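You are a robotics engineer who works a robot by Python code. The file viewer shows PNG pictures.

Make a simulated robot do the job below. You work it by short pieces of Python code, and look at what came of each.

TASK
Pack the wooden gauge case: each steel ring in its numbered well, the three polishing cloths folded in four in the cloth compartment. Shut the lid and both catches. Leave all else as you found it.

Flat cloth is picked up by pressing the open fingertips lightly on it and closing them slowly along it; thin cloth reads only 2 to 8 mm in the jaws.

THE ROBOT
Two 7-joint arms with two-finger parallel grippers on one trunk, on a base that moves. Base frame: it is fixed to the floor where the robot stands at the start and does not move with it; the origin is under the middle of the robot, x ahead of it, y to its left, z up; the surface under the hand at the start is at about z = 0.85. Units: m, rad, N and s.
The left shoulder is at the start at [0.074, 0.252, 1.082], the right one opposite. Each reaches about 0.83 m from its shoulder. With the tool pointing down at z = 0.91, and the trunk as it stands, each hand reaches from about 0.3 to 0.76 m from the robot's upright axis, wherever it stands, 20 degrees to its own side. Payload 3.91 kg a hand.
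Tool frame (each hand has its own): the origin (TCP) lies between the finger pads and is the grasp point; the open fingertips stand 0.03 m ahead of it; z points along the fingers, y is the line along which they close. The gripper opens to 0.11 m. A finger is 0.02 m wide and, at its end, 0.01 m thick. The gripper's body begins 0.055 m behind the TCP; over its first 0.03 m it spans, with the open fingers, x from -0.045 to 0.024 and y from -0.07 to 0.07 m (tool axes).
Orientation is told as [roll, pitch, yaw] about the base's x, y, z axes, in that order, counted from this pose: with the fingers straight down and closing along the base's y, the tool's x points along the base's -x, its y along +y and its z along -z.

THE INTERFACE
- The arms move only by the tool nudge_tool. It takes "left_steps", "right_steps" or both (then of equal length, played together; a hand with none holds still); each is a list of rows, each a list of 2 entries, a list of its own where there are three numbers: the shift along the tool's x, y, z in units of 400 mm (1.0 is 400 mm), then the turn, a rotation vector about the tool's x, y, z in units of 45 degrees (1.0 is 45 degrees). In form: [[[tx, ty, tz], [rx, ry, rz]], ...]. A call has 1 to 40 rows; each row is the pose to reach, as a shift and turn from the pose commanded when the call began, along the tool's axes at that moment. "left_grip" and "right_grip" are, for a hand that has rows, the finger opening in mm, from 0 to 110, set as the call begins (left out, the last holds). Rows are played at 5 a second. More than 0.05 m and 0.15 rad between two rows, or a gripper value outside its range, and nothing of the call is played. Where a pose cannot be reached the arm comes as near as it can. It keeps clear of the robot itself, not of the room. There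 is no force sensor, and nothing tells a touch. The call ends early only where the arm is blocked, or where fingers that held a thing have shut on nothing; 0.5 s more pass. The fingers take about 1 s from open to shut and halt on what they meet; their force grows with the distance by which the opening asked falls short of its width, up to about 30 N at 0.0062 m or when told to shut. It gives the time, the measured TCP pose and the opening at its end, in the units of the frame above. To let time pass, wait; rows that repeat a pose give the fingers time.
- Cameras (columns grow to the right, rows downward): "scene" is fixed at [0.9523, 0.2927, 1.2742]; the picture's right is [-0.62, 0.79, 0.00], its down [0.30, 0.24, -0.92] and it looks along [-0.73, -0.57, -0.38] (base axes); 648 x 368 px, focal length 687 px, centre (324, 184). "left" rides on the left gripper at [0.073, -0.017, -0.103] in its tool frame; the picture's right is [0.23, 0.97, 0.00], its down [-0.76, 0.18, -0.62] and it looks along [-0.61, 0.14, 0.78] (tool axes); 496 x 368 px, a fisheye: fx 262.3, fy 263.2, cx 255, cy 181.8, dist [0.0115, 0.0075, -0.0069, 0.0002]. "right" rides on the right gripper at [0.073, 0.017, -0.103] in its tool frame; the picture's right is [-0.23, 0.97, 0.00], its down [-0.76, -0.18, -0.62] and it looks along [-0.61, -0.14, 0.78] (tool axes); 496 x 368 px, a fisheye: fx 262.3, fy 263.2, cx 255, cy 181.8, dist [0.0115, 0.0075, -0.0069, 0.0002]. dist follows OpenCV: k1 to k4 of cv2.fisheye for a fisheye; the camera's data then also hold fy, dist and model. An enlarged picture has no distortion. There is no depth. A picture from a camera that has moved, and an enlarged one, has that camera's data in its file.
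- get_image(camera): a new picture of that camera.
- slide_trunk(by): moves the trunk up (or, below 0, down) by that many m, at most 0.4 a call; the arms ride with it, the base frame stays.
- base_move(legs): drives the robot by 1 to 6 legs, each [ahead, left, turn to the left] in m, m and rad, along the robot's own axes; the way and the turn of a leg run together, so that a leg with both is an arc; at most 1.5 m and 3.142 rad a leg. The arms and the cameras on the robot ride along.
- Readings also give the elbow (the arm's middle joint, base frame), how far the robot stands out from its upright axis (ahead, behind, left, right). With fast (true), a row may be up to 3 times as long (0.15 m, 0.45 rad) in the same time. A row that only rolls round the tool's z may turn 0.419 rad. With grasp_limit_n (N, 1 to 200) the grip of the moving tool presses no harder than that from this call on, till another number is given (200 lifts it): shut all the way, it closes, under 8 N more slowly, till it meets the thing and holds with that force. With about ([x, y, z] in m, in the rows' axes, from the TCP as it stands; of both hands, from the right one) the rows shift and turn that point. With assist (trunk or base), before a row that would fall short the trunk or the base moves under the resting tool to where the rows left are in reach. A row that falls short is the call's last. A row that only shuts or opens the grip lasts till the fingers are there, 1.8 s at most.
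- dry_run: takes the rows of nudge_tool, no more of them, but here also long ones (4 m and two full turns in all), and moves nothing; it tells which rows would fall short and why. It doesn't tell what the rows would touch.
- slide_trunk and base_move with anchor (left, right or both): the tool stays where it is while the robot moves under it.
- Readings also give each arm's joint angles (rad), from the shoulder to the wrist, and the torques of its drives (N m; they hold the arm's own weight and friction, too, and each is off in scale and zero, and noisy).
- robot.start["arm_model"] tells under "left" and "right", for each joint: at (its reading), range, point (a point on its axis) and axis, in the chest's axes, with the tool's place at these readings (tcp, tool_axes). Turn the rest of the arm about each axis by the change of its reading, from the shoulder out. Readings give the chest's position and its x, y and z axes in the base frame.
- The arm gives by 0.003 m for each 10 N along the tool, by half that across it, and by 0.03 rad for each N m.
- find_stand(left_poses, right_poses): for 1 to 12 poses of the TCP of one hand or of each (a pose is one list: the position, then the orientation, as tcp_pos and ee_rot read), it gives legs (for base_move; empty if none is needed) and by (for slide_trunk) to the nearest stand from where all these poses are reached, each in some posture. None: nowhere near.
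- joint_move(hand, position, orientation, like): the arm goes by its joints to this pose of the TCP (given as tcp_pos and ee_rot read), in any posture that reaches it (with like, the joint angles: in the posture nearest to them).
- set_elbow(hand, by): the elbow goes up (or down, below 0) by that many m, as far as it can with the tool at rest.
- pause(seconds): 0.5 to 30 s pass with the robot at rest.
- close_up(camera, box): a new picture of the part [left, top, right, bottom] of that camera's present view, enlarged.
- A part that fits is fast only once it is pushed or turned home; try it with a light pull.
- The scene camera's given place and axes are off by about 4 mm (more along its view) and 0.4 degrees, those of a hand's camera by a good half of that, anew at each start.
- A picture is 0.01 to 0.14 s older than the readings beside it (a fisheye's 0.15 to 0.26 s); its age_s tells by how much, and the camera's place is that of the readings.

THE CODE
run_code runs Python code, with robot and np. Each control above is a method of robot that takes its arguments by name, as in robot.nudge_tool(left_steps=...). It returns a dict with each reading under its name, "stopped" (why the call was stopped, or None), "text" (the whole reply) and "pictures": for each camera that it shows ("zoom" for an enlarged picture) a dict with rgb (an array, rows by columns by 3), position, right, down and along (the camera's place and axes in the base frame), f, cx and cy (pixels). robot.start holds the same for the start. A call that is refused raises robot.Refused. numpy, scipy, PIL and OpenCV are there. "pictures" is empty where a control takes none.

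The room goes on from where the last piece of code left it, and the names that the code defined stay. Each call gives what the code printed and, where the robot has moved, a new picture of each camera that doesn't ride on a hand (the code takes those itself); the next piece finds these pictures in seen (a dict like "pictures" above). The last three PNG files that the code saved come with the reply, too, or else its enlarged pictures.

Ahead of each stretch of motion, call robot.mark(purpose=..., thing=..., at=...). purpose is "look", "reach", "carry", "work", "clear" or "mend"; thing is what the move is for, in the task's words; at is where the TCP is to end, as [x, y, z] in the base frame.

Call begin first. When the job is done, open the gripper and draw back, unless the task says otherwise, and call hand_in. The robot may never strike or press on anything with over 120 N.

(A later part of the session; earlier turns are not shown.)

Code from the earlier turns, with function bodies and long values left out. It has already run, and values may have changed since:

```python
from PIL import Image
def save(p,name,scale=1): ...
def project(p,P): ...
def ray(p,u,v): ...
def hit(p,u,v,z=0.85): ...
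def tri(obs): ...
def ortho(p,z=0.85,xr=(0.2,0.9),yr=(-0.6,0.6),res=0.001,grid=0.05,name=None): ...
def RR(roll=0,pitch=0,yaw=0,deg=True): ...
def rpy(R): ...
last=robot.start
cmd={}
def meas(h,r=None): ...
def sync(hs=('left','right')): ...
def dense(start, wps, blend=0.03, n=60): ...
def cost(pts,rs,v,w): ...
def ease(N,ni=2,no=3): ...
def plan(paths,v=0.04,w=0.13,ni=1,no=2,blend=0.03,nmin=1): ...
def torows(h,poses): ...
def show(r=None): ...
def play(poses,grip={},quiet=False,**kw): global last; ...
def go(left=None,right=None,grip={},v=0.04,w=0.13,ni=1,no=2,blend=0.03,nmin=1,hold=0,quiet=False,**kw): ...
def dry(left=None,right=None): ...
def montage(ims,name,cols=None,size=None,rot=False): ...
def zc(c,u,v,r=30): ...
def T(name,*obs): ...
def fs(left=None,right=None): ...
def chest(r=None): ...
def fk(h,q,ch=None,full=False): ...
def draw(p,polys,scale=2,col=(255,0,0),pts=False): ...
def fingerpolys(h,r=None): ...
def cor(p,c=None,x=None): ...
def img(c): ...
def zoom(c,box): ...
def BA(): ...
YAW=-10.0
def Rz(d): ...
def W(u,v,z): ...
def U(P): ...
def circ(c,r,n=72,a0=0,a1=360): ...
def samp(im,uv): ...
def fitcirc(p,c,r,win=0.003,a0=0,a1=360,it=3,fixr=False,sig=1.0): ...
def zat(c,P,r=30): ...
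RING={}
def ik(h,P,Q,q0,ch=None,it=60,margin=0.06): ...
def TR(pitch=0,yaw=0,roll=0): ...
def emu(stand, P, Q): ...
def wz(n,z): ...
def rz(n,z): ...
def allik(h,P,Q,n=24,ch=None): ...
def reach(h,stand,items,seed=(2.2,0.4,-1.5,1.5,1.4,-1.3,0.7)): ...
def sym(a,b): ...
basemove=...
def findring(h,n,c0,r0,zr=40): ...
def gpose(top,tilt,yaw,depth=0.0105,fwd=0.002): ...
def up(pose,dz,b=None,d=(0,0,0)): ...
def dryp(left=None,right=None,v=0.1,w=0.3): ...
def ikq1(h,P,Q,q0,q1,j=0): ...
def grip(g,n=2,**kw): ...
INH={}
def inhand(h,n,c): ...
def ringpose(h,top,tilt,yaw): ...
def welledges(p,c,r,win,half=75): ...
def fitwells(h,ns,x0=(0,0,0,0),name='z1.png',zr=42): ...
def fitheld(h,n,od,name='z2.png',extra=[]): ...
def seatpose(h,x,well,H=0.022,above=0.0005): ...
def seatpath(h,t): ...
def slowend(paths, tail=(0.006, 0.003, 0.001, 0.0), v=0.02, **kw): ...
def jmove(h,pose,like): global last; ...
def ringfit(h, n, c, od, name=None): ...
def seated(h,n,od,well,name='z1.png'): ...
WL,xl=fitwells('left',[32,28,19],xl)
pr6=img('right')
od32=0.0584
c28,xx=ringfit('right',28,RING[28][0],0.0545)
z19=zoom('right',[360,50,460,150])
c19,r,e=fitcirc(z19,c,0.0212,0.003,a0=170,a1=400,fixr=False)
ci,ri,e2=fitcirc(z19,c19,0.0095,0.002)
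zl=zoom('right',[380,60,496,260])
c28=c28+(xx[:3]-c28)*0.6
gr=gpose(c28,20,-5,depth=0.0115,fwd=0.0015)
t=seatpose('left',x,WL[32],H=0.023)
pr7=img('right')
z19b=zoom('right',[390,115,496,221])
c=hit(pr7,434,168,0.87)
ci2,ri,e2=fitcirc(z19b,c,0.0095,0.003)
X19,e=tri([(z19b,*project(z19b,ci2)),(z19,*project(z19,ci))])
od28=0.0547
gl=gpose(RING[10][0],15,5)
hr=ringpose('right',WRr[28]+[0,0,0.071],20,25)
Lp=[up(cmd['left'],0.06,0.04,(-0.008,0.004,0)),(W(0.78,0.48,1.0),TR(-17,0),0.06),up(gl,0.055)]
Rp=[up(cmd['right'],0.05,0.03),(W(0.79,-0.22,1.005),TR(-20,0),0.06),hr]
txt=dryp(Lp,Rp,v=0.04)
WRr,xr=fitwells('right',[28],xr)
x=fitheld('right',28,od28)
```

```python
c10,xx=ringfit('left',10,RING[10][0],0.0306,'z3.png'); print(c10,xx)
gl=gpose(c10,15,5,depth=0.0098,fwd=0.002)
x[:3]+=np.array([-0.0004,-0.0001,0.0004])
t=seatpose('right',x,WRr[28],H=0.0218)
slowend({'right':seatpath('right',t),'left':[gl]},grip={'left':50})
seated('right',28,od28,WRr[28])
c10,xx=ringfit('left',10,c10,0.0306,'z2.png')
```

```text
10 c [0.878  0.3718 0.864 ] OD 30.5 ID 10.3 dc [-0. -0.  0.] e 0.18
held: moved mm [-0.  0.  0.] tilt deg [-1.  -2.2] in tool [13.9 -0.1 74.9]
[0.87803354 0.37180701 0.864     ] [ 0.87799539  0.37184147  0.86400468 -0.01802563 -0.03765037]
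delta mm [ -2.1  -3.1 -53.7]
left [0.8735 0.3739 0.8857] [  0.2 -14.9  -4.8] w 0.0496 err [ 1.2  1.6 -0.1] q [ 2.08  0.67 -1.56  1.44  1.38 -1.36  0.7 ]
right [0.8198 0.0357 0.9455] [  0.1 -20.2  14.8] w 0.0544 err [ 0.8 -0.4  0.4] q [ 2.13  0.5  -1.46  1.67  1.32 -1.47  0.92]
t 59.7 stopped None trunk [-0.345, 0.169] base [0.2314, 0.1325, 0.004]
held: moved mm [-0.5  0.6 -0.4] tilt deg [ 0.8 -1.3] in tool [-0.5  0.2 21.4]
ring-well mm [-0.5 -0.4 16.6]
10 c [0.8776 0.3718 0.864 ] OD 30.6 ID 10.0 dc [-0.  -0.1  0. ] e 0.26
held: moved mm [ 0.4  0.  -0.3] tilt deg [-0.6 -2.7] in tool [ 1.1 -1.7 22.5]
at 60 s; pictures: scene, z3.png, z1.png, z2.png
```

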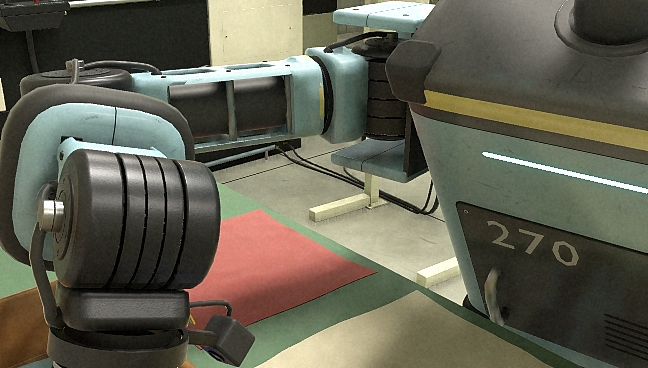

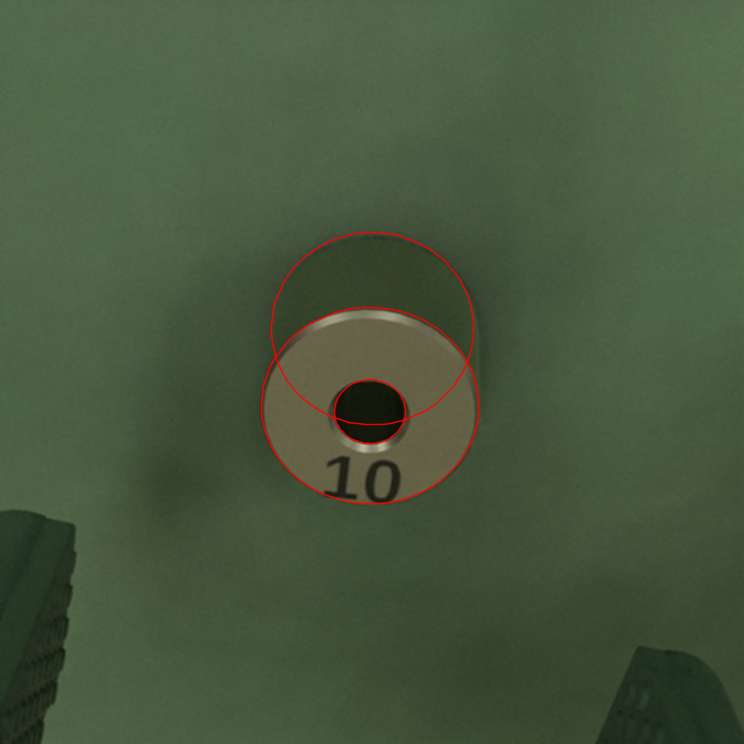

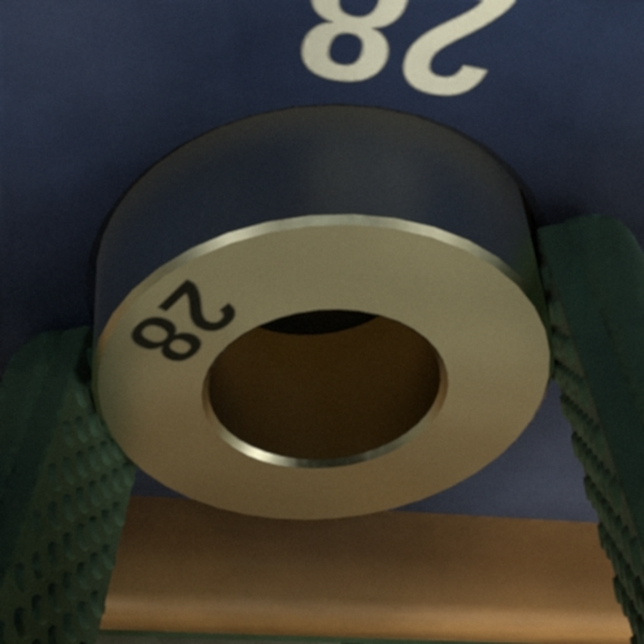

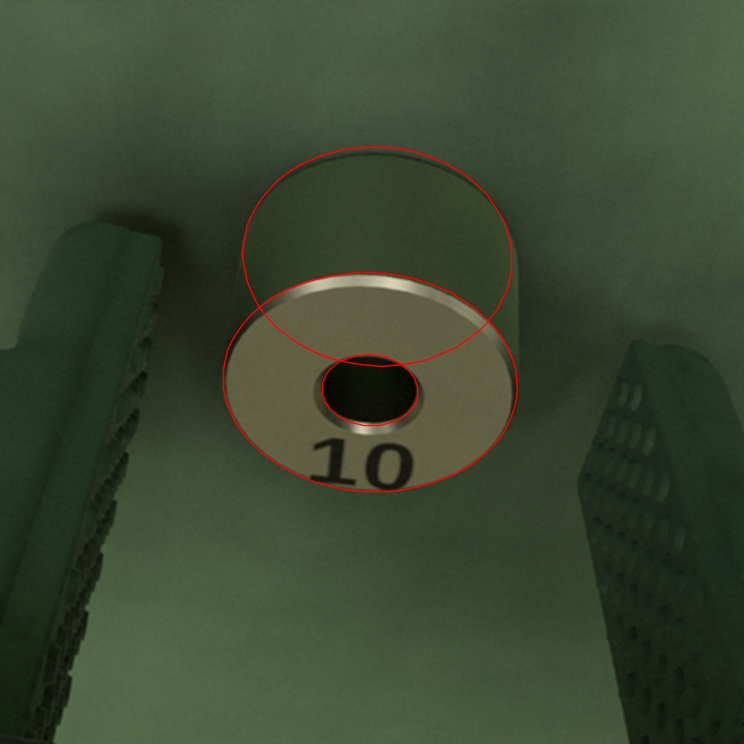

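```python
for nm,a_,b_ in (('case corner',(462,412),(940,363)),('lid bf',(478,467),(940,388)),('lid bb',(422,568),(922,403))):
    X,e=tri([(z19,a_[0]/2,a_[1]/2),(pr7,b_[0]/2,b_[1]/2)]); print(nm,np.round(U(X),4),e)
def boxpts(lo,hi,n=5):
    g=np.stack(np.meshgrid(*[np.linspace(a,b,n) for a,b in zip(lo,hi)],indexing='ij'),-1).reshape(-1,3); return g
def toolpts(h,w):
    s=1 if h=='right' else -1
    P=[boxpts((-0.01,sg*w/2,-0.055),(0.01,sg*(w/2+0.015),0.0)) for sg in (-1,1)]+[boxpts((-0.01,sg*w/2,0),(0.01,sg*(w/2+0.01),0.03),3) for sg in (-1,1)]
    P+=[boxpts((-0.026,-0.066,-0.115),(0.026,0.066,-0.055),7),boxpts((-0.046,-0.02,-0.11),(0,0.02,-0.06),4),boxpts((0.055,s*0.017-0.02,-0.13),(0.095,s*0.017+0.02,-0.095),3)]
    return np.concatenate(P)
LA=np.radians(14)
def sdbox(P,lo,hi):
    d=np.maximum(np.array(lo)-P,P-np.array(hi)); return np.linalg.norm(np.maximum(d,0),axis=-1)+np.minimum(d.max(-1),0)
def clear_case(Pu):
    d1=sdbox(Pu,(0.655,-0.163,0.8),(0.868,0.405,0.924))
    q=Pu-[0.869,0,0.925]; ql=np.stack([q[:,0]*np.cos(LA)-q[:,2]*np.sin(LA),q[:,1],q[:,0]*np.sin(LA)+q[:,2]*np.cos(LA)],1)
    d2=sdbox(ql,(0,-0.163,0),(0.015,0.405,0.215)); return np.minimum(d1,d2)
def clearance(h,pose,w,q=None,ch=None):
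    P,Q=pose; T_=U(toolpts(h,w)@Q.T+P); d=clear_case(T_).min(); zt=T_[T_.shape[0]-27:,2].min()-0.85
    ax=U(np.array([P-Q[:,2]*t for t in (0.125,0.15,0.19)])); d=min(d,(clear_case(ax)-[0.045,0.045,0.06]).min())
    if q is not None:
        pts=fk(h,q,ch,full=True)[2]; seg=U(np.linspace(pts[3],pts[5],10)); rad=np.array([.055,.05,.05,.05,.06,.065,.065,.06,.05,.055])
        d=min(d,(clear_case(seg)-rad).min())
    return d,zt
def chest_at(st):
    cp,cR=chest(); bx,by,bh=last['robot x, y, heading']; Rb=Rz(np.degrees(bh)); Rs=Rz(st[2]+YAW)
    return Rs@Rb.T@(cp-[bx,by,0])+W(st[0],st[1],0),Rs@Rb.T@cR
bx,by,bh=last['robot x, y, heading']; st0=(*U([bx,by,0])[:2],np.degrees(bh)-YAW); print(st0)
for st in (st0,(0.205,0.12,25),(0.21,0.05,25)):
  ch=chest_at(st); print('stand',st)
  for tilt in (35,45):
    for yaw in (45,55,65,75,85):
        g=gpose(X19,tilt,yaw,depth=0.0115,fwd=0.005); q,e=ik('right',*g,np.array([2.0,1.0,-1.4,1.0,1.4,-1.2,0.5]),ch)
        d,zt=clearance('right',g,0.06,q,ch); print('  ',tilt,yaw,'err %.0f'%(e*1000),'clear %.0f cam %.0f'%(d*1000,zt*1000),np.round(q,2))
```

```text
case corner [ 0.8638 -0.1618  0.9267] [array([ 3.8, -2.5]), array([-1. ,  0.5])]
lid bf [ 0.8657 -0.1625  0.931 ] [array([-0.2,  0.1]), array([ 0.1, -0. ])]
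lid bb [ 0.8758 -0.1625  0.9297] [array([ 3.4, -1.9]), array([-1. ,  0.4])]
(np.float64(0.2048761305061567), np.float64(0.17066921558624526), np.float64(10.22918311805233))
stand (np.float64(0.2048761305061567), np.float64(0.17066921558624526), np.float64(10.22918311805233))
   35 45 err 0 clear -26 cam 63 [ 1.86  0.96 -1.24  1.14  1.68 -1.07 -0.52]
   35 55 err 0 clear -15 cam 63 [ 1.84  0.91 -1.17  1.01  1.75 -1.19 -0.79]
   35 65 err 0 clear -7 cam 63 [ 1.86  0.83 -1.12  0.83  1.79 -1.32 -1.05]
   35 75 err 0 clear -7 cam 63 [ 1.91  0.71 -1.1   0.57  1.79 -1.47 -1.33]
   35 85 err 7 clear -6 cam 63 [ 2.03  0.55 -1.33  0.19  1.97 -1.57 -1.67]
   45 45 err 0 clear -11 cam 37 [ 1.74  1.04 -1.15  1.22  1.77 -0.9  -0.6 ]
   45 55 err 0 clear -9 cam 37 [ 1.72  0.96 -1.05  1.06  1.86 -1.07 -0.88]
   45 65 err 0 clear -7 cam 37 [ 1.75  0.86 -0.99  0.85  1.9  -1.26 -1.14]
   45 75 err 0 clear -7 cam 37 [ 1.85  0.72 -0.98  0.51  1.89 -1.47 -1.43]
   45 85 err 13 clear -2 cam 37 [ 1.98  0.59 -1.26  0.19  2.09 -1.58 -1.72]
stand (0.205, 0.12, 25)
   35 45 err 0 clear -26 cam 63 [ 1.86  1.4  -1.38  1.48  1.72 -0.93 -0.34]
   35 55 err 0 clear -15 cam 63 [ 1.82  1.36 -1.32  1.38  1.86 -1.01 -0.62]
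   35 65 err 0 clear -7 cam 63 [ 1.78  1.31 -1.24  1.26  1.94 -1.13 -0.87]
   35 75 err 0 clear -7 cam 63 [ 1.76  1.24 -1.16  1.12  1.97 -1.27 -1.09]
   35 85 err 0 clear -6 cam 63 [ 1.76  1.16 -1.1   0.97  1.96 -1.43 -1.3 ]
   45 45 err 0 clear -11 cam 37 [ 1.81  1.47 -1.42  1.54  1.86 -0.68 -0.45]
   45 55 err 0 clear -9 cam 37 [ 1.74  1.43 -1.32  1.42  2.07 -0.81 -0.79]
   45 65 err 0 clear -7 cam 37 [ 1.66  1.37 -1.19  1.27  2.16 -0.99 -1.04]
   45 75 err 0 clear -7 cam 37 [ 1.62  1.27 -1.06  1.1   2.16 -1.21 -1.23]
   45 85 err 0 clear -2 cam 37 [ 1.65  1.15 -0.97  0.9   2.1  -1.43 -1.41]
stand (0.21, 0.05, 25)
   35 45 err 0 clear -26 cam 63 [ 1.88  1.31 -1.38  1.57  1.57 -0.92 -0.11]
   35 55 err 0 clear -15 cam 63 [ 1.84  1.28 -1.33  1.48  1.72 -0.97 -0.4 ]
   35 65 err 0 clear -7 cam 63 [ 1.8   1.24 -1.25  1.38  1.84 -1.07 -0.67]
   35 75 err 0 clear -7 cam 63 [ 1.77  1.19 -1.18  1.26  1.9  -1.2  -0.91]
   35 85 err 0 clear -6 cam 63 [ 1.77  1.11 -1.13  1.12  1.92 -1.34 -1.13]
   45 45 err 0 clear -11 cam 37 [ 1.82  1.39 -1.41  1.65  1.61 -0.67 -0.14]
   45 55 err 0 clear -9 cam 37 [ 1.75  1.36 -1.31  1.54  1.86 -0.76 -0.52]
   45 65 err 0 clear -7 cam 37 [ 1.68  1.3  -1.19  1.41  2.01 -0.9  -0.82]
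   45 75 err 0 clear -7 cam 37 [ 1.63  1.23 -1.08  1.26  2.07 -1.09 -1.05]
   45 85 err 0 clear -2 cam 37 [ 1.64  1.13 -1.    1.08  2.07 -1.3  -1.25]
at 60 s; pictures: none, as the robot has not moved
```

```python
P,Q=meas('right'); pr=img('right')
def ontool(p,u,v,P,Q,x=0.024):
    o=Q.T@(p['position']-P); d=Q.T@ray(p,u,v); return o+d*(x-o[0])/d[0]
for u,v in ((168,479),(126,568),(863,367),(930,478),(76,720),(990,560)): print(np.round(ontool(pr,u/2,v/2,P,Q),4))
def clear_case(Pu):
    d1=sdbox(Pu,(0.655,-0.163,0.8),(0.866,0.405,0.926))
    q=Pu-[0.865,0,0.931]; ql=np.stack([q[:,0]*np.cos(LA)-q[:,2]*np.sin(LA),q[:,1],q[:,0]*np.sin(LA)+q[:,2]*np.cos(LA)],1)
    d2=sdbox(ql,(0,-0.163,0),(0.012,0.405,0.21)); return np.minimum(d1,d2)
for st in ((0.19,0.08,25),(0.18,0.05,35),(0.18,0.0,35)):
  ch=chest_at(st); print('stand',st)
  for tilt in (40,45,50):
    for yaw in (75,85,95,105):
        g=gpose(X19,tilt,yaw,depth=0.0115,fwd=0.005); q,e=ik('right',*g,np.array([2.0,1.0,-1.4,1.0,1.8,-1.2,-1]),ch)
        d,zt=clearance('right',g,0.06,q,ch); print('  ',tilt,yaw,'err %.0f'%(e*1000),'clear %.0f cam %.0f'%(d*1000,zt*1000),np.round(q,2))
```

```text
[ 0.024  -0.0525 -0.0549]
[ 0.024  -0.0525 -0.0726]
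[ 0.024   0.0543 -0.0547]
[ 0.024   0.0537 -0.0738]
[ 0.024  -0.0509 -0.0975]
[ 0.024   0.0556 -0.0855]
stand (0.19, 0.08, 25)
   40 75 err 0 clear -5 cam 50 [ 1.85  1.19 -1.32  1.09  2.1  -1.17 -1.12]
   40 85 err 0 clear 4 cam 50 [ 1.86  1.09 -1.28  0.9   2.11 -1.35 -1.34]
   40 95 err 0 clear 13 cam 50 [ 1.9   0.97 -1.25  0.65  2.08 -1.55 -1.57]
   40 105 err 3 clear 5 cam 50 [ 2.    0.74 -1.37  0.19  2.09 -1.75 -1.9 ]
   45 75 err 0 clear -2 cam 37 [ 1.8   1.21 -1.28  1.08  2.2  -1.14 -1.2 ]
   45 85 err 0 clear 6 cam 37 [ 1.81  1.1  -1.23  0.87  2.19 -1.35 -1.4 ]
   45 95 err 0 clear 15 cam 37 [ 1.87  0.94 -1.2   0.57  2.14 -1.58 -1.63]
   45 105 err 9 clear 15 cam 37 [ 1.98  0.76 -1.36  0.19  2.17 -1.76 -1.91]
   50 75 err 0 clear -0 cam 24 [ 1.74  1.22 -1.24  1.07  2.3  -1.11 -1.28]
   50 85 err 0 clear 9 cam 24 [ 1.76  1.1  -1.18  0.83  2.27 -1.35 -1.46]
   50 95 err 0 clear 19 cam 24 [ 1.84  0.91 -1.15  0.46  2.18 -1.63 -1.69]
   50 105 err 15 clear 24 cam 24 [ 1.94  0.77 -1.3   0.19  2.21 -1.78 -1.92]
stand (0.18, 0.05, 35)
   40 75 err 0 clear -5 cam 50 [ 1.85  1.45 -1.42  1.22  2.2  -1.08 -1.11]
   40 85 err 0 clear 4 cam 50 [ 1.83  1.37 -1.36  1.06  2.23 -1.26 -1.32]
   40 95 err 0 clear 13 cam 50 [ 1.83  1.26 -1.3   0.88  2.2  -1.45 -1.51]
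   40 105 err 0 clear 21 cam 50 [ 1.86  1.13 -1.26  0.63  2.13 -1.65 -1.72]
   45 75 err 0 clear -2 cam 37 [ 1.82  1.47 -1.43  1.22  2.33 -1.03 -1.21]
   45 85 err 0 clear 6 cam 37 [ 1.78  1.37 -1.34  1.04  2.34 -1.24 -1.4 ]
   45 95 err 0 clear 15 cam 37 [ 1.78  1.25 -1.25  0.82  2.29 -1.46 -1.57]
   45 105 err 0 clear 26 cam 37 [ 1.84  1.08 -1.2   0.51  2.16 -1.71 -1.78]
   50 75 err 0 clear -0 cam 24 [ 1.78  1.48 -1.44  1.2   2.47 -1.   -1.32]
   50 85 err 0 clear 9 cam 24 [ 1.73  1.38 -1.32  1.01  2.46 -1.23 -1.48]
   50 95 err 0 clear 19 cam 24 [ 1.72  1.24 -1.2   0.76  2.36 -1.49 -1.63]
   50 105 err 0 clear 25 cam 24 [ 1.86  0.98 -1.14  0.26  2.15 -1.81 -1.89]
stand (0.18, 0.0, 35)
   40 75 err 0 clear -5 cam 50 [ 1.86  1.39 -1.4   1.29  2.12 -1.03 -0.99]
   40 85 err 0 clear 4 cam 50 [ 1.84  1.32 -1.35  1.14  2.17 -1.19 -1.21]
   40 95 err 0 clear 13 cam 50 [ 1.84  1.22 -1.3   0.96  2.17 -1.37 -1.4 ]
   40 105 err 0 clear 21 cam 50 [ 1.86  1.11 -1.26  0.75  2.13 -1.56 -1.6 ]
   45 75 err 0 clear -2 cam 37 [ 1.82  1.41 -1.4   1.29  2.24 -0.97 -1.08]
   45 85 err 0 clear 6 cam 37 [ 1.79  1.33 -1.33  1.12  2.28 -1.16 -1.29]
   45 95 err 0 clear 15 cam 37 [ 1.78  1.22 -1.26  0.92  2.26 -1.38 -1.47]
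   45 105 err 0 clear 26 cam 37 [ 1.82  1.08 -1.21  0.67  2.19 -1.6  -1.66]
   50 75 err 0 clear -0 cam 24 [ 1.77  1.43 -1.4   1.28  2.38 -0.92 -1.2 ]
   50 85 err 0 clear 9 cam 24 [ 1.73  1.34 -1.3   1.1   2.4  -1.14 -1.37]
   50 95 err 0 clear 19 cam 24 [ 1.73  1.22 -1.21  0.88  2.35 -1.39 -1.53]
   50 105 err 0 clear 32 cam 24 [ 1.79  1.05 -1.16  0.57  2.23 -1.65 -1.72]
at 60 s; pictures: none, as the robot has not moved
```

```python
def toolpts(h,w):
    s=1 if h=='right' else -1
    P=[boxpts((-0.01,sg*w/2,-0.055),(0.01,sg*(w/2+0.016),0.0)) for sg in (-1,1)]+[boxpts((-0.01,sg*w/2,0),(0.01,sg*(w/2+0.01),0.03),3) for sg in (-1,1)]
    P+=[boxpts((-0.026,-0.055,-0.115),(0.026,0.055,-0.055),11),boxpts((-0.046,-0.02,-0.11),(0,0.02,-0.06),4),boxpts((0.055,s*0.017-0.02,-0.13),(0.095,s*0.017+0.02,-0.095),3)]
    return np.concatenate(P)
for st in (st0,(0.195,0.08,22)):
  ch=chest_at(st); print('stand',st)
  for tilt in (35,40,45):
    for yaw in (60,70,75,80,90):
        g=gpose(X19,tilt,yaw,depth=0.0115,fwd=0.004); q,e=ik('right',*g,np.array([2.0,1.0,-1.4,1.0,1.8,-1.2,-1]),ch)
        d,zt=clearance('right',g,0.06,q,ch); print('  ',tilt,yaw,'err %.0f'%(e*1000),'clear %.0f cam %.0f'%(d*1000,zt*1000),np.round(q,2))
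```

```text
stand (np.float64(0.2048761305061567), np.float64(0.17066921558624526), np.float64(10.22918311805233))
   35 60 err 0 clear -6 cam 63 [ 1.94  0.89 -1.36  0.92  1.92 -1.18 -0.94]
   35 70 err 0 clear -4 cam 63 [ 1.96  0.8  -1.32  0.71  1.96 -1.33 -1.21]
   35 75 err 0 clear -1 cam 63 [ 1.97  0.73 -1.31  0.57  1.96 -1.42 -1.35]
   35 80 err 0 clear 4 cam 63 [ 2.01  0.59 -1.29  0.29  1.95 -1.53 -1.55]
   35 90 err 15 clear 2 cam 63 [ 2.04  0.54 -1.39  0.19  2.01 -1.59 -1.74]
   40 60 err 0 clear -6 cam 50 [ 1.9   0.93 -1.31  0.95  1.99 -1.13 -0.99]
   40 70 err 0 clear -2 cam 50 [ 1.92  0.82 -1.27  0.71  2.02 -1.31 -1.25]
   40 75 err 0 clear 2 cam 50 [ 1.94  0.74 -1.26  0.54  2.02 -1.42 -1.4 ]
   40 80 err 1 clear 8 cam 50 [ 2.    0.57 -1.24  0.19  1.99 -1.55 -1.63]
   40 90 err 18 clear 14 cam 50 [ 2.01  0.56 -1.27  0.19  2.   -1.61 -1.76]
   45 60 err 0 clear -6 cam 37 [ 1.85  0.95 -1.27  0.96  2.06 -1.09 -1.05]
   45 70 err 0 clear 1 cam 37 [ 1.87  0.83 -1.22  0.71  2.09 -1.3  -1.31]
   45 75 err 0 clear 5 cam 37 [ 1.91  0.74 -1.2   0.51  2.08 -1.42 -1.45]
   45 80 err 3 clear 11 cam 37 [ 1.97  0.59 -1.15  0.19  1.99 -1.56 -1.65]
   45 90 err 22 clear 21 cam 37 [ 1.97  0.58 -1.17  0.19  1.99 -1.62 -1.77]
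stand (0.195, 0.08, 22)
   35 60 err 0 clear -6 cam 63 [ 1.92  1.18 -1.4   1.27  1.87 -1.04 -0.68]
   35 70 err 0 clear -4 cam 63 [ 1.91  1.12 -1.37  1.14  1.96 -1.16 -0.93]
   35 75 err 0 clear -1 cam 63 [ 1.91  1.09 -1.35  1.06  1.99 -1.23 -1.05]
   35 80 err 0 clear 4 cam 63 [ 1.91  1.05 -1.33  0.98  2.01 -1.3  -1.17]
   35 90 err 0 clear 15 cam 63 [ 1.93  0.95 -1.31  0.79  2.02 -1.45 -1.39]
   40 60 err 0 clear -6 cam 50 [ 1.88  1.21 -1.38  1.3   1.95 -0.96 -0.74]
   40 70 err 0 clear -2 cam 50 [ 1.86  1.15 -1.33  1.15  2.04 -1.1  -1.  ]
   40 75 err 0 clear 2 cam 50 [ 1.86  1.11 -1.31  1.06  2.07 -1.19 -1.11]
   40 80 err 0 clear 8 cam 50 [ 1.86  1.06 -1.29  0.97  2.09 -1.27 -1.22]
   40 90 err 0 clear 18 cam 50 [ 1.89  0.95 -1.26  0.75  2.08 -1.46 -1.45]
   45 60 err 0 clear -6 cam 37 [ 1.83  1.24 -1.36  1.31  2.04 -0.88 -0.82]
   45 70 err 0 clear 1 cam 37 [ 1.81  1.17 -1.3   1.15  2.14 -1.05 -1.07]
   45 75 err 0 clear 5 cam 37 [ 1.81  1.13 -1.27  1.06  2.16 -1.15 -1.18]
   45 80 err 0 clear 11 cam 37 [ 1.81  1.07 -1.24  0.96  2.17 -1.26 -1.29]
   45 90 err 0 clear 21 cam 37 [ 1.85  0.94 -1.21  0.7   2.14 -1.47 -1.51]
at 60 s; pictures: none, as the robot has not moved
```

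```python
robot.mark(purpose='reach',thing='steel ring 10',at=cmd['left'][0].round(4).tolist())
play({'left':[up(cmd['left'],-0.0005,None,(0,-0.001,0))]*4,'right':[cmd['right']]*4},grip={'left':0,'right':63})
seated('right',28,od28,WRr[28],'z0.png')
od10=0.0306; inhand('left',10,c10); x=fitheld('left',10,od10,name=None); inhand('left',10,x[:3])
st1=(0.195,0.08,22)
hl=ringpose('left',WL[10]+[0,0,0.066],15,-5)
pre19=(W(0.925,-0.27,0.965),TR(-40,85)); pre=emu(st1,*pre19); print('pre',U(pre[0]))
Lp=[up(cmd['left'],0.05,0.03),(W(0.77,0.47,1.0),TR(-15,0),0.05),hl]
Rp=[up(cmd['right'],0.06,0.04),(W(0.76,-0.05,1.02),TR(-28,40),0.08),(W(0.78,-0.26,1.01),TR(-37,65),0.06),pre]
txt=dryp(Lp,Rp,v=0.04); print(txt); assert 'every row' in txt and last['left_gripper_width']>0.027
po=plan({'left':Lp,'right':Rp},v=0.04); print('clear',np.round([clearance('right',p,0.063)[0]*1000 for p in po['right']]))
```

```text
left [0.8726 0.3733 0.8861] [  0.2 -14.9  -4.8] w 0.03 err [0.3 2.  0.8] q [ 2.08  0.67 -1.56  1.44  1.38 -1.36  0.7 ]
right [0.8191 0.037  0.9453] [  0.1 -20.2  14.9] w 0.0632 err [0.1 0.9 0.2] q [ 2.13  0.5  -1.46  1.67  1.32 -1.47  0.92]
t 60.6 stopped None trunk [-0.345, 0.169] base [0.2314, 0.1325, 0.004]
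held: moved mm [ 0.3 -0.6 -1.5] tilt deg [ 0.2 -1.4] in tool [-0.6 -1.2 22.6]
ring-well mm [-0.4 -0.2 15.3]
held: moved mm [-0.   1.1  0.4] tilt deg [-0.2 -2.3] in tool [ 0.7  0.  22.3]
pre [ 0.84812616 -0.32088892  0.965     ]
every row is in reach
clear [  6.  41.  47.  53.  55.  58.  60.  61.  60.  59.  58.  58.  73.  89.
 104. 116. 122.]
at 61 s; pictures: scene, z0.png
```

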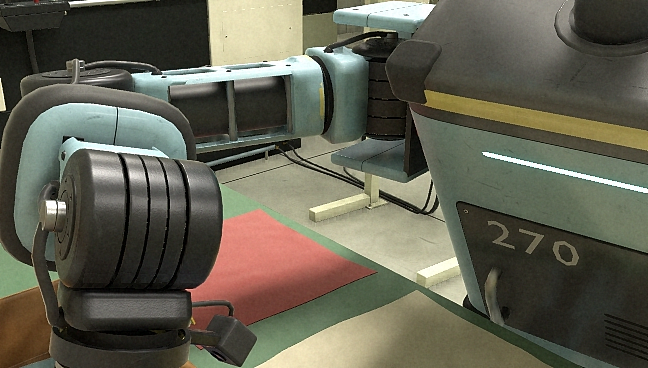

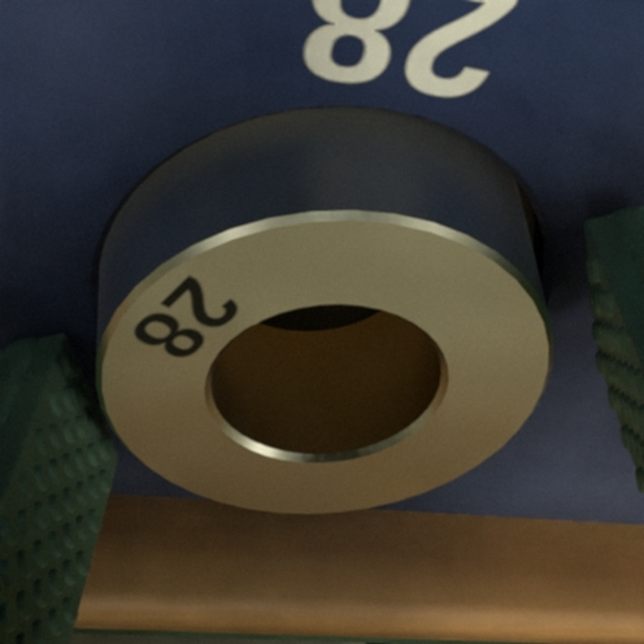

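```python
robot.mark(purpose='carry',thing='steel ring 10 to its well',at=(hl[0]-[0,0,0.053]).round(4).tolist())
go(Lp,Rp,v=0.04)
WL,xl=fitwells('left',[10],xl,zr=32); x=fitheld('left',10,od10)
pr8=img('right'); pl8=img('left'); montage([pl8,pr8],'z3.png',size=800)
```

```text
left [0.7581 0.2197 0.9924] [  0.2 -14.9 -14.5] w 0.03 err [ 1.2  0.5 -0.3] q [ 2.27  0.5  -1.48  1.8   1.51 -1.58  1.05]
right [ 0.7792 -0.4624  0.9647] [  0.2 -40.1  63.1] w 0.0632 err [-0.3  0.9 -0.3] q [ 2.04  1.18 -1.29  0.75  2.1  -1.65 -1.47]
t 64.5 stopped None trunk [-0.345, 0.169] base [0.2314, 0.1325, 0.004]
wells shift uvz mm [-2.3 -2.9 -2.1] yaw 0.0 res 0.01 {10: 50}
held: moved mm [ 0.4  0.2 -0.5] tilt deg [-0.5 -3.3] in tool [ 0.5  0.3 22.8]
at 64 s; pictures: scene, z1.png, z2.png, z3.png
```

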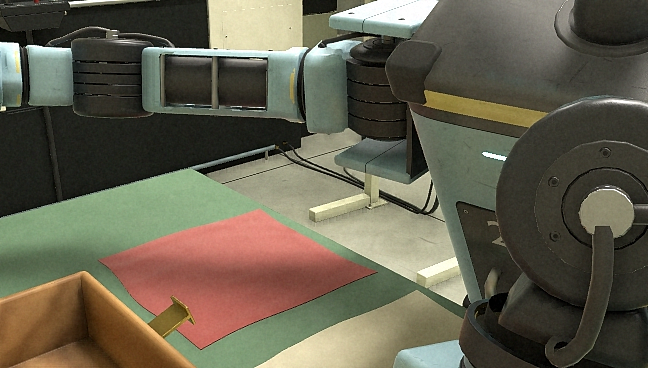

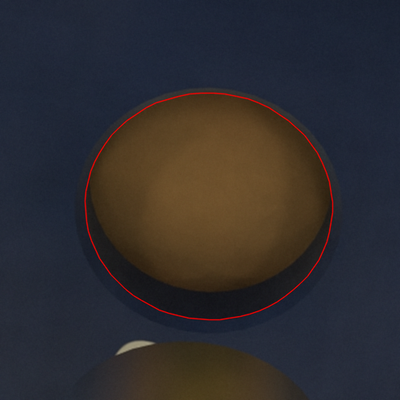

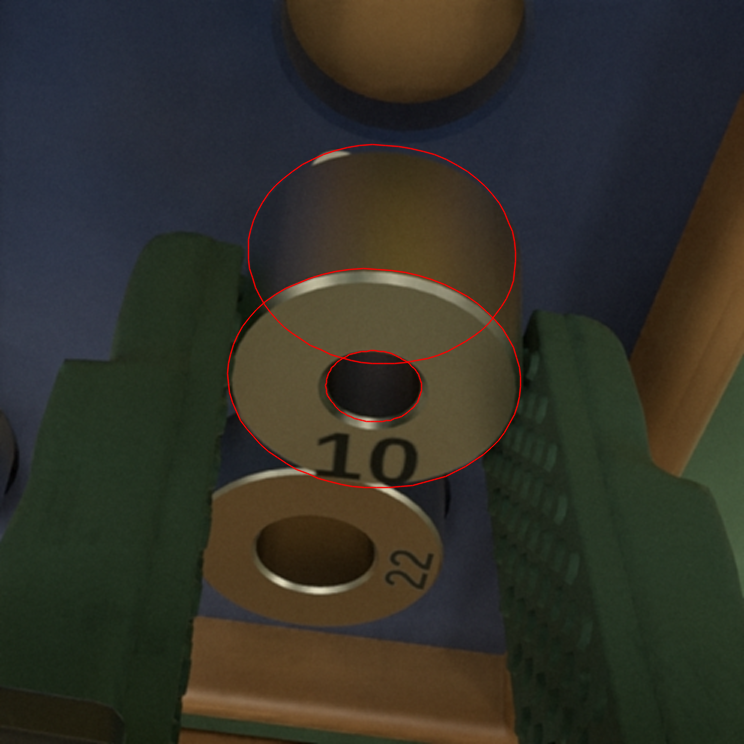

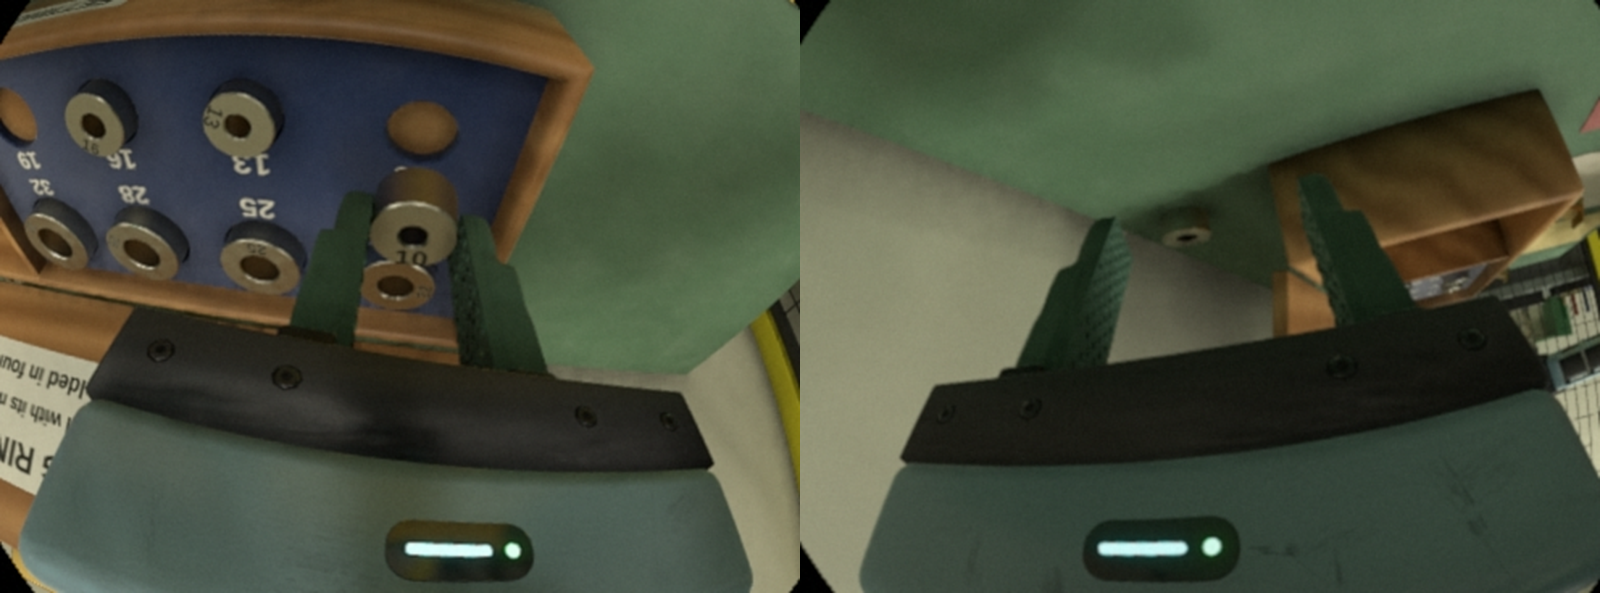

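```python
x[4]*=0.5
t=seatpose('left',x,WL[10],H=0.019)
slowend({'left':seatpath('left',t)})
seated('left',10,od10,WL[10])
```

```text
delta mm [ -1.2   0.6 -51.8]
left [0.7574 0.2208 0.9406] [  0.2 -14.9 -14.6] w 0.03 err [ 1.7  0.9 -0.3] q [ 2.18  0.51 -1.52  1.84  1.42 -1.51  1.07]
right [ 0.7791 -0.4626  0.9649] [  0.2 -40.   63.1] w 0.0632 err [-0.4  0.7 -0.1] q [ 2.04  1.18 -1.29  0.76  2.09 -1.65 -1.46]
t 66.3 stopped None trunk [-0.345, 0.169] base [0.2314, 0.1325, 0.004]
held: moved mm [ 0.1  0.3 -0.1] tilt deg [-0.8 -2.7] in tool [ 0.8  0.3 22.3]
ring-well mm [-0.1  0.6 14. ]
at 66 s; pictures: scene, z1.png
```

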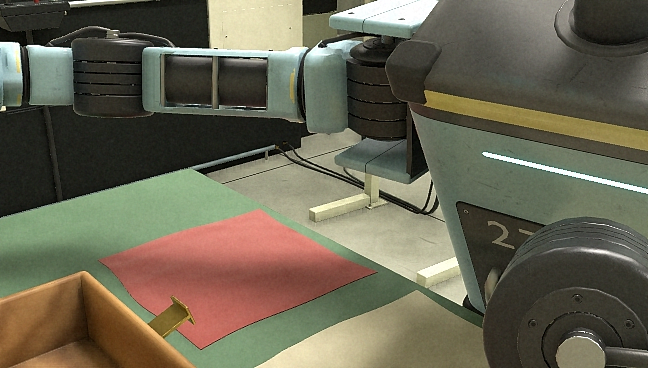

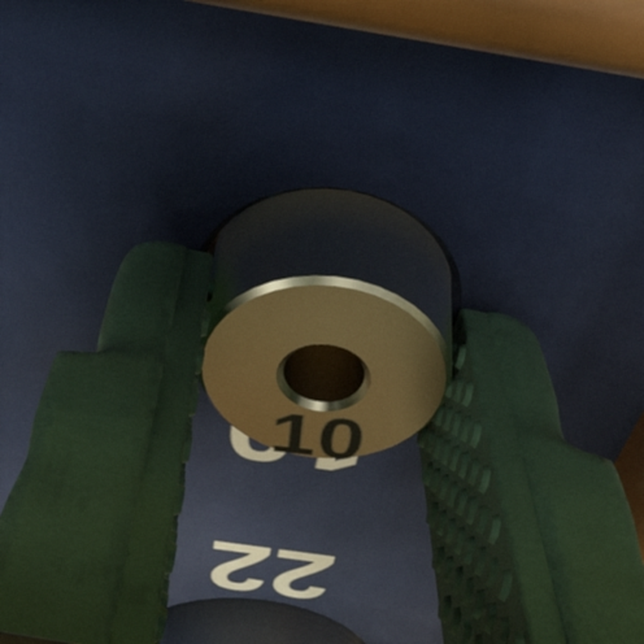

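```python
tl=(W(0.67,0.40,1.02),TR(-10,0))
robot.mark(purpose='clear',thing='steel ring 10',at=tl[0].round(4).tolist())
grip({'left':42},n=1,quiet=True); seated('left',10,od10,WL[10],'z0.png')
go([up(cmd['left'],0.05,0.03),tl],quiet=True)
def leg_to(st):
    bx,by,bh=last['robot x, y, heading']; d=W(st[0],st[1],0)-[bx,by,0]; th=np.radians(st[2]+YAW)-bh
    l=Rz(-np.degrees(bh+th/2))@d; k=1 if abs(th)<1e-6 else (th/2)/np.sin(th/2)
    return [[float(l[0]*k),float(l[1]*k),float(th)]]
robot.mark(purpose='reach',thing='steel ring 19',at=gpose(X19,40,90)[0].round(4).tolist())
print(leg_to(st1)); basemove(leg_to(st1))
bx,by,bh=last['robot x, y, heading']; print('stand',U([bx,by,0]),np.degrees(bh)-YAW)
for h in cmd: cmd[h]=meas(h)
pr9=img('right'); save(pr9,'r.png',2)
z19c=zat('right',X19,40); Image.fromarray(draw(z19c,[circ(X19,0.0212),circ(X19,0.0095)],2)).save('z1.png')
```

```text
held: moved mm [ 0.2  0.2 -2.2] tilt deg [-0.7 -2.8] in tool [ 1.2  0.2 24.4]
ring-well mm [ 0.1  0.5 11.8]
[[-0.034715185409805345, -0.0845140183000601, 0.20543951023931956]]
left [0.664  0.291  1.0196] [  0.3 -10.1   1.8] w 0.042 err [-0.1 -2.5 -0.4] q [ 2.31  0.64 -1.44  1.88  1.64 -1.68  1.07]
right [ 0.8627 -0.4246  0.9649] [  0.2 -40.   74.7] w 0.0632 err [ 0.8 -2.4 -0.1] q [ 2.03  1.18 -1.28  0.75  2.09 -1.65 -1.47]
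t 70.1 stopped None trunk [-0.345, 0.169] base [0.2054, 0.0515, 0.206]
stand [0.19333663 0.08638493 0.        ] 21.80293057969496
at 70 s; pictures: scene, z0.png, r.png, z1.png
```

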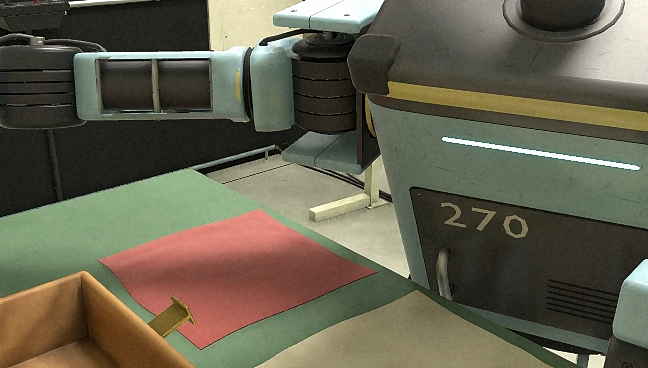

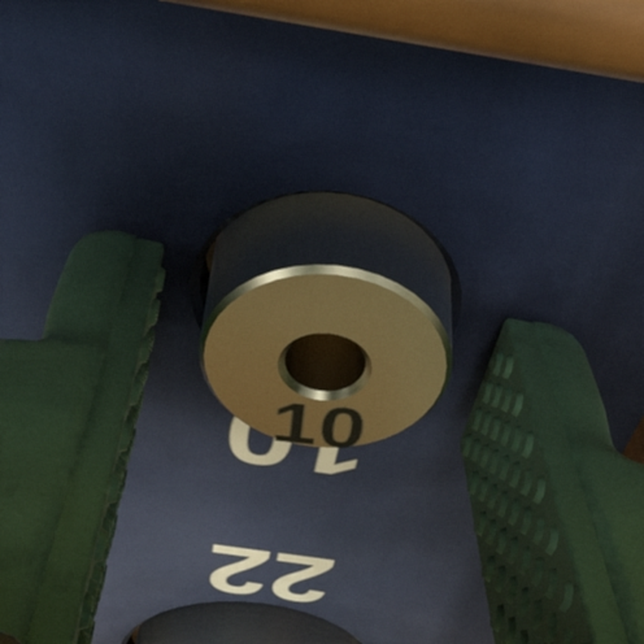

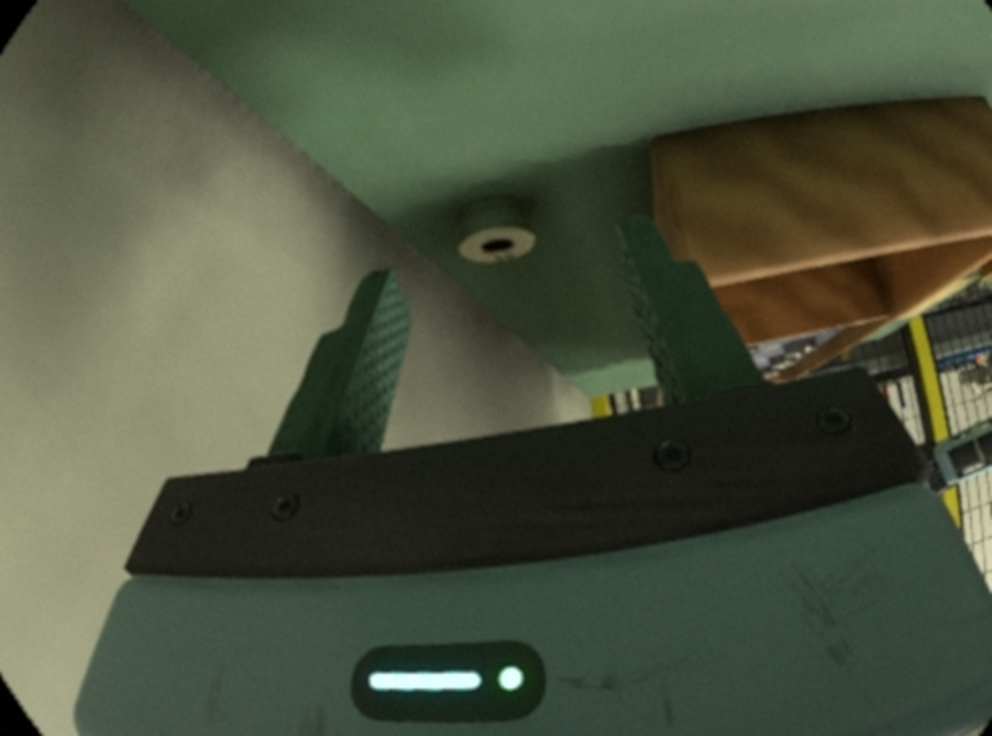

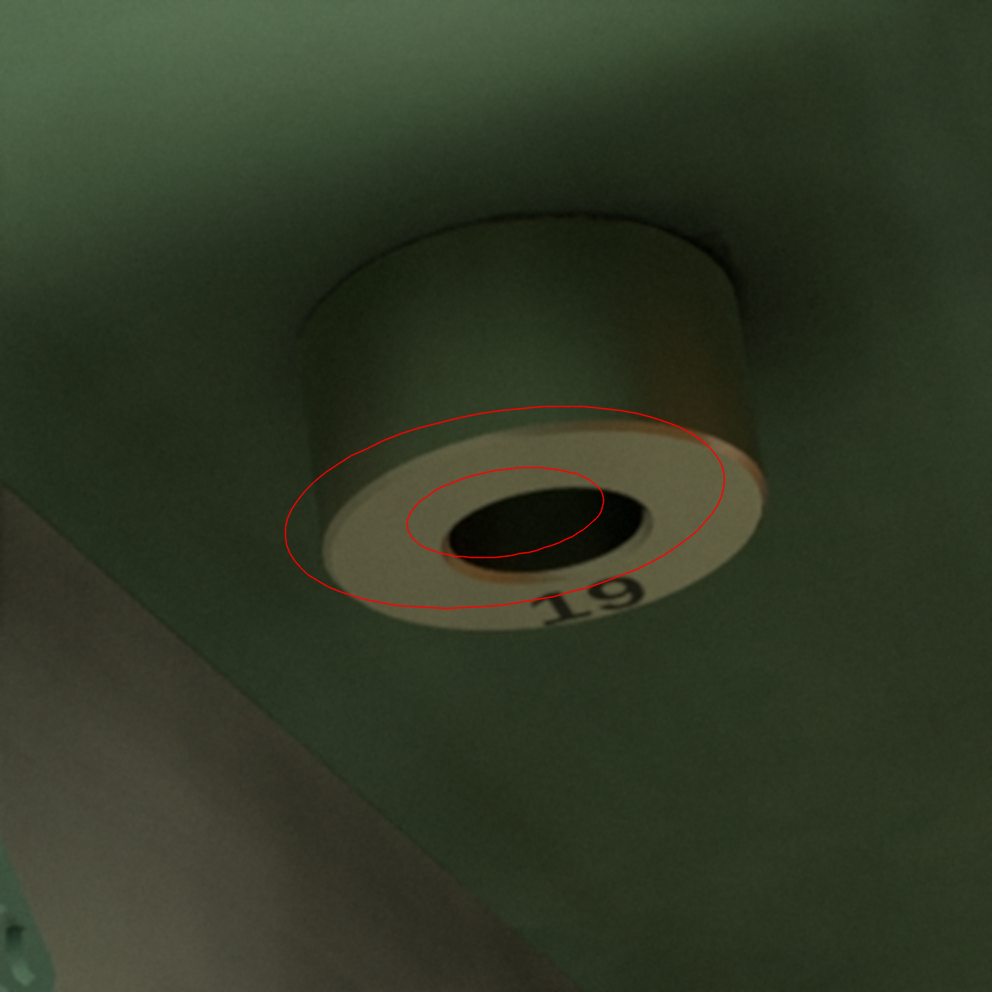

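```python
c=hit(z19c,545/2,528/2,X19[2]+0.0015); inhand('right',19,c); od19=0.0424; x=fitheld('right',19,od19); print(U(c),U(x[:3]))
X19b=(c+x[:3])/2
g=gpose(X19b,40,90,depth=0.0115,fwd=0.004); mid=(g[0]+W(0,-0.045,0.025),g[1])
Rp=[(g[0]+W(-0.002,-0.09,0.05),g[1],0.04),mid]
print(dryp(right=Rp+[g],v=0.03))
sh=X19-X19b
po=plan({'right':Rp+[g]},v=0.02); print('clear',np.round([clearance('right',(p[0]+sh,p[1]),0.063)[0]*1000 for p in po['right']]))
```

```text
held: moved mm [-2.8 -6.6  3.8] tilt deg [ 1.4 -0.2] in tool [-52.  -18.1 159.6]
[ 0.95565568 -0.12116786  0.87217264] [ 0.95400464 -0.12812026  0.87595258]
every row is in reach
clear [68. 60. 54. 49. 45. 38. 29. 21. 19. 18.]
at 70 s; pictures: scene, z2.png
```

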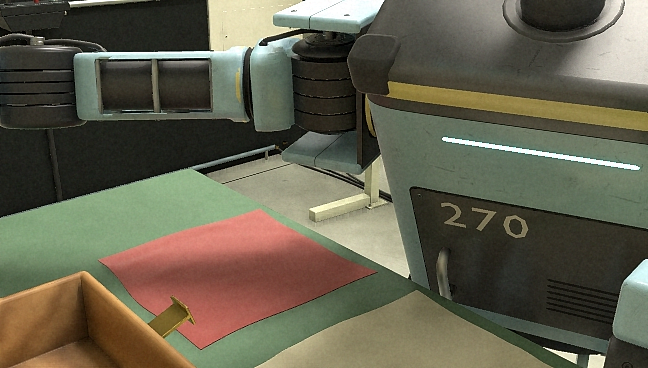

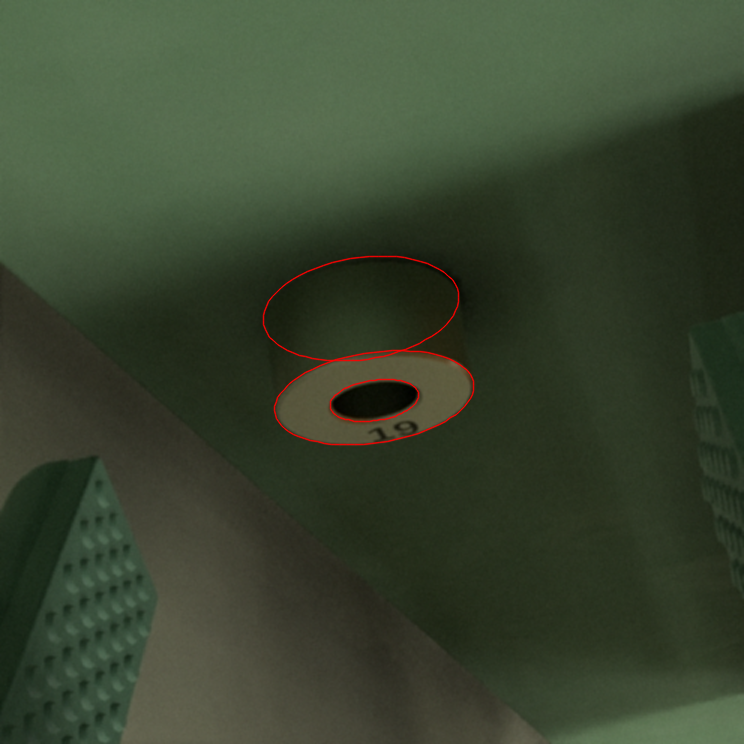

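```python
c_far=c.copy()
go(right=Rp,v=0.03)
p=zat('right',X19b,55); c,r,e=fitcirc(p,X19b,0.0212,0.007,it=4); ci,ri,_=fitcirc(p,c,0.0098,0.003)
X,e=tri([(p,*project(p,ci)),(z19c,545/2,528/2)]); print('tri',U(X),e,r,ri)
inhand('right',19,c); x=fitheld('right',19,od19); print(U(c),U(x[:3]))
save(img('right'),'r.png',2)
```

```text
left [0.6637 0.291  1.0197] [  0.3 -10.1   1.8] w 0.042 err [-0.3  0.   0.1] q [ 2.31  0.64 -1.44  1.88  1.64 -1.68  1.07]
right [ 0.9081 -0.348   0.9173] [  0. -40.  80.] w 0.0632 err [-0.1 -0.1  0.3] q [ 1.95  0.97 -1.25  0.64  2.06 -1.58 -1.52]
t 71.6 stopped None trunk [-0.345, 0.169] base [0.2053, 0.0513, 0.206]
tri [ 0.95424545 -0.12751498  0.87539334] [array([ 0.2, -1.3]), array([-0.2,  1.2])] 0.021418014518615587 0.009033278303932942
held: moved mm [0.4 0.9 0.1] tilt deg [0.6 0.1] in tool [-20.   -0.2  73.1]
[ 0.95471004 -0.12364939  0.87406261] [ 0.95496849 -0.12268467  0.87411869]
at 72 s; pictures: scene, z2.png, r.png
```

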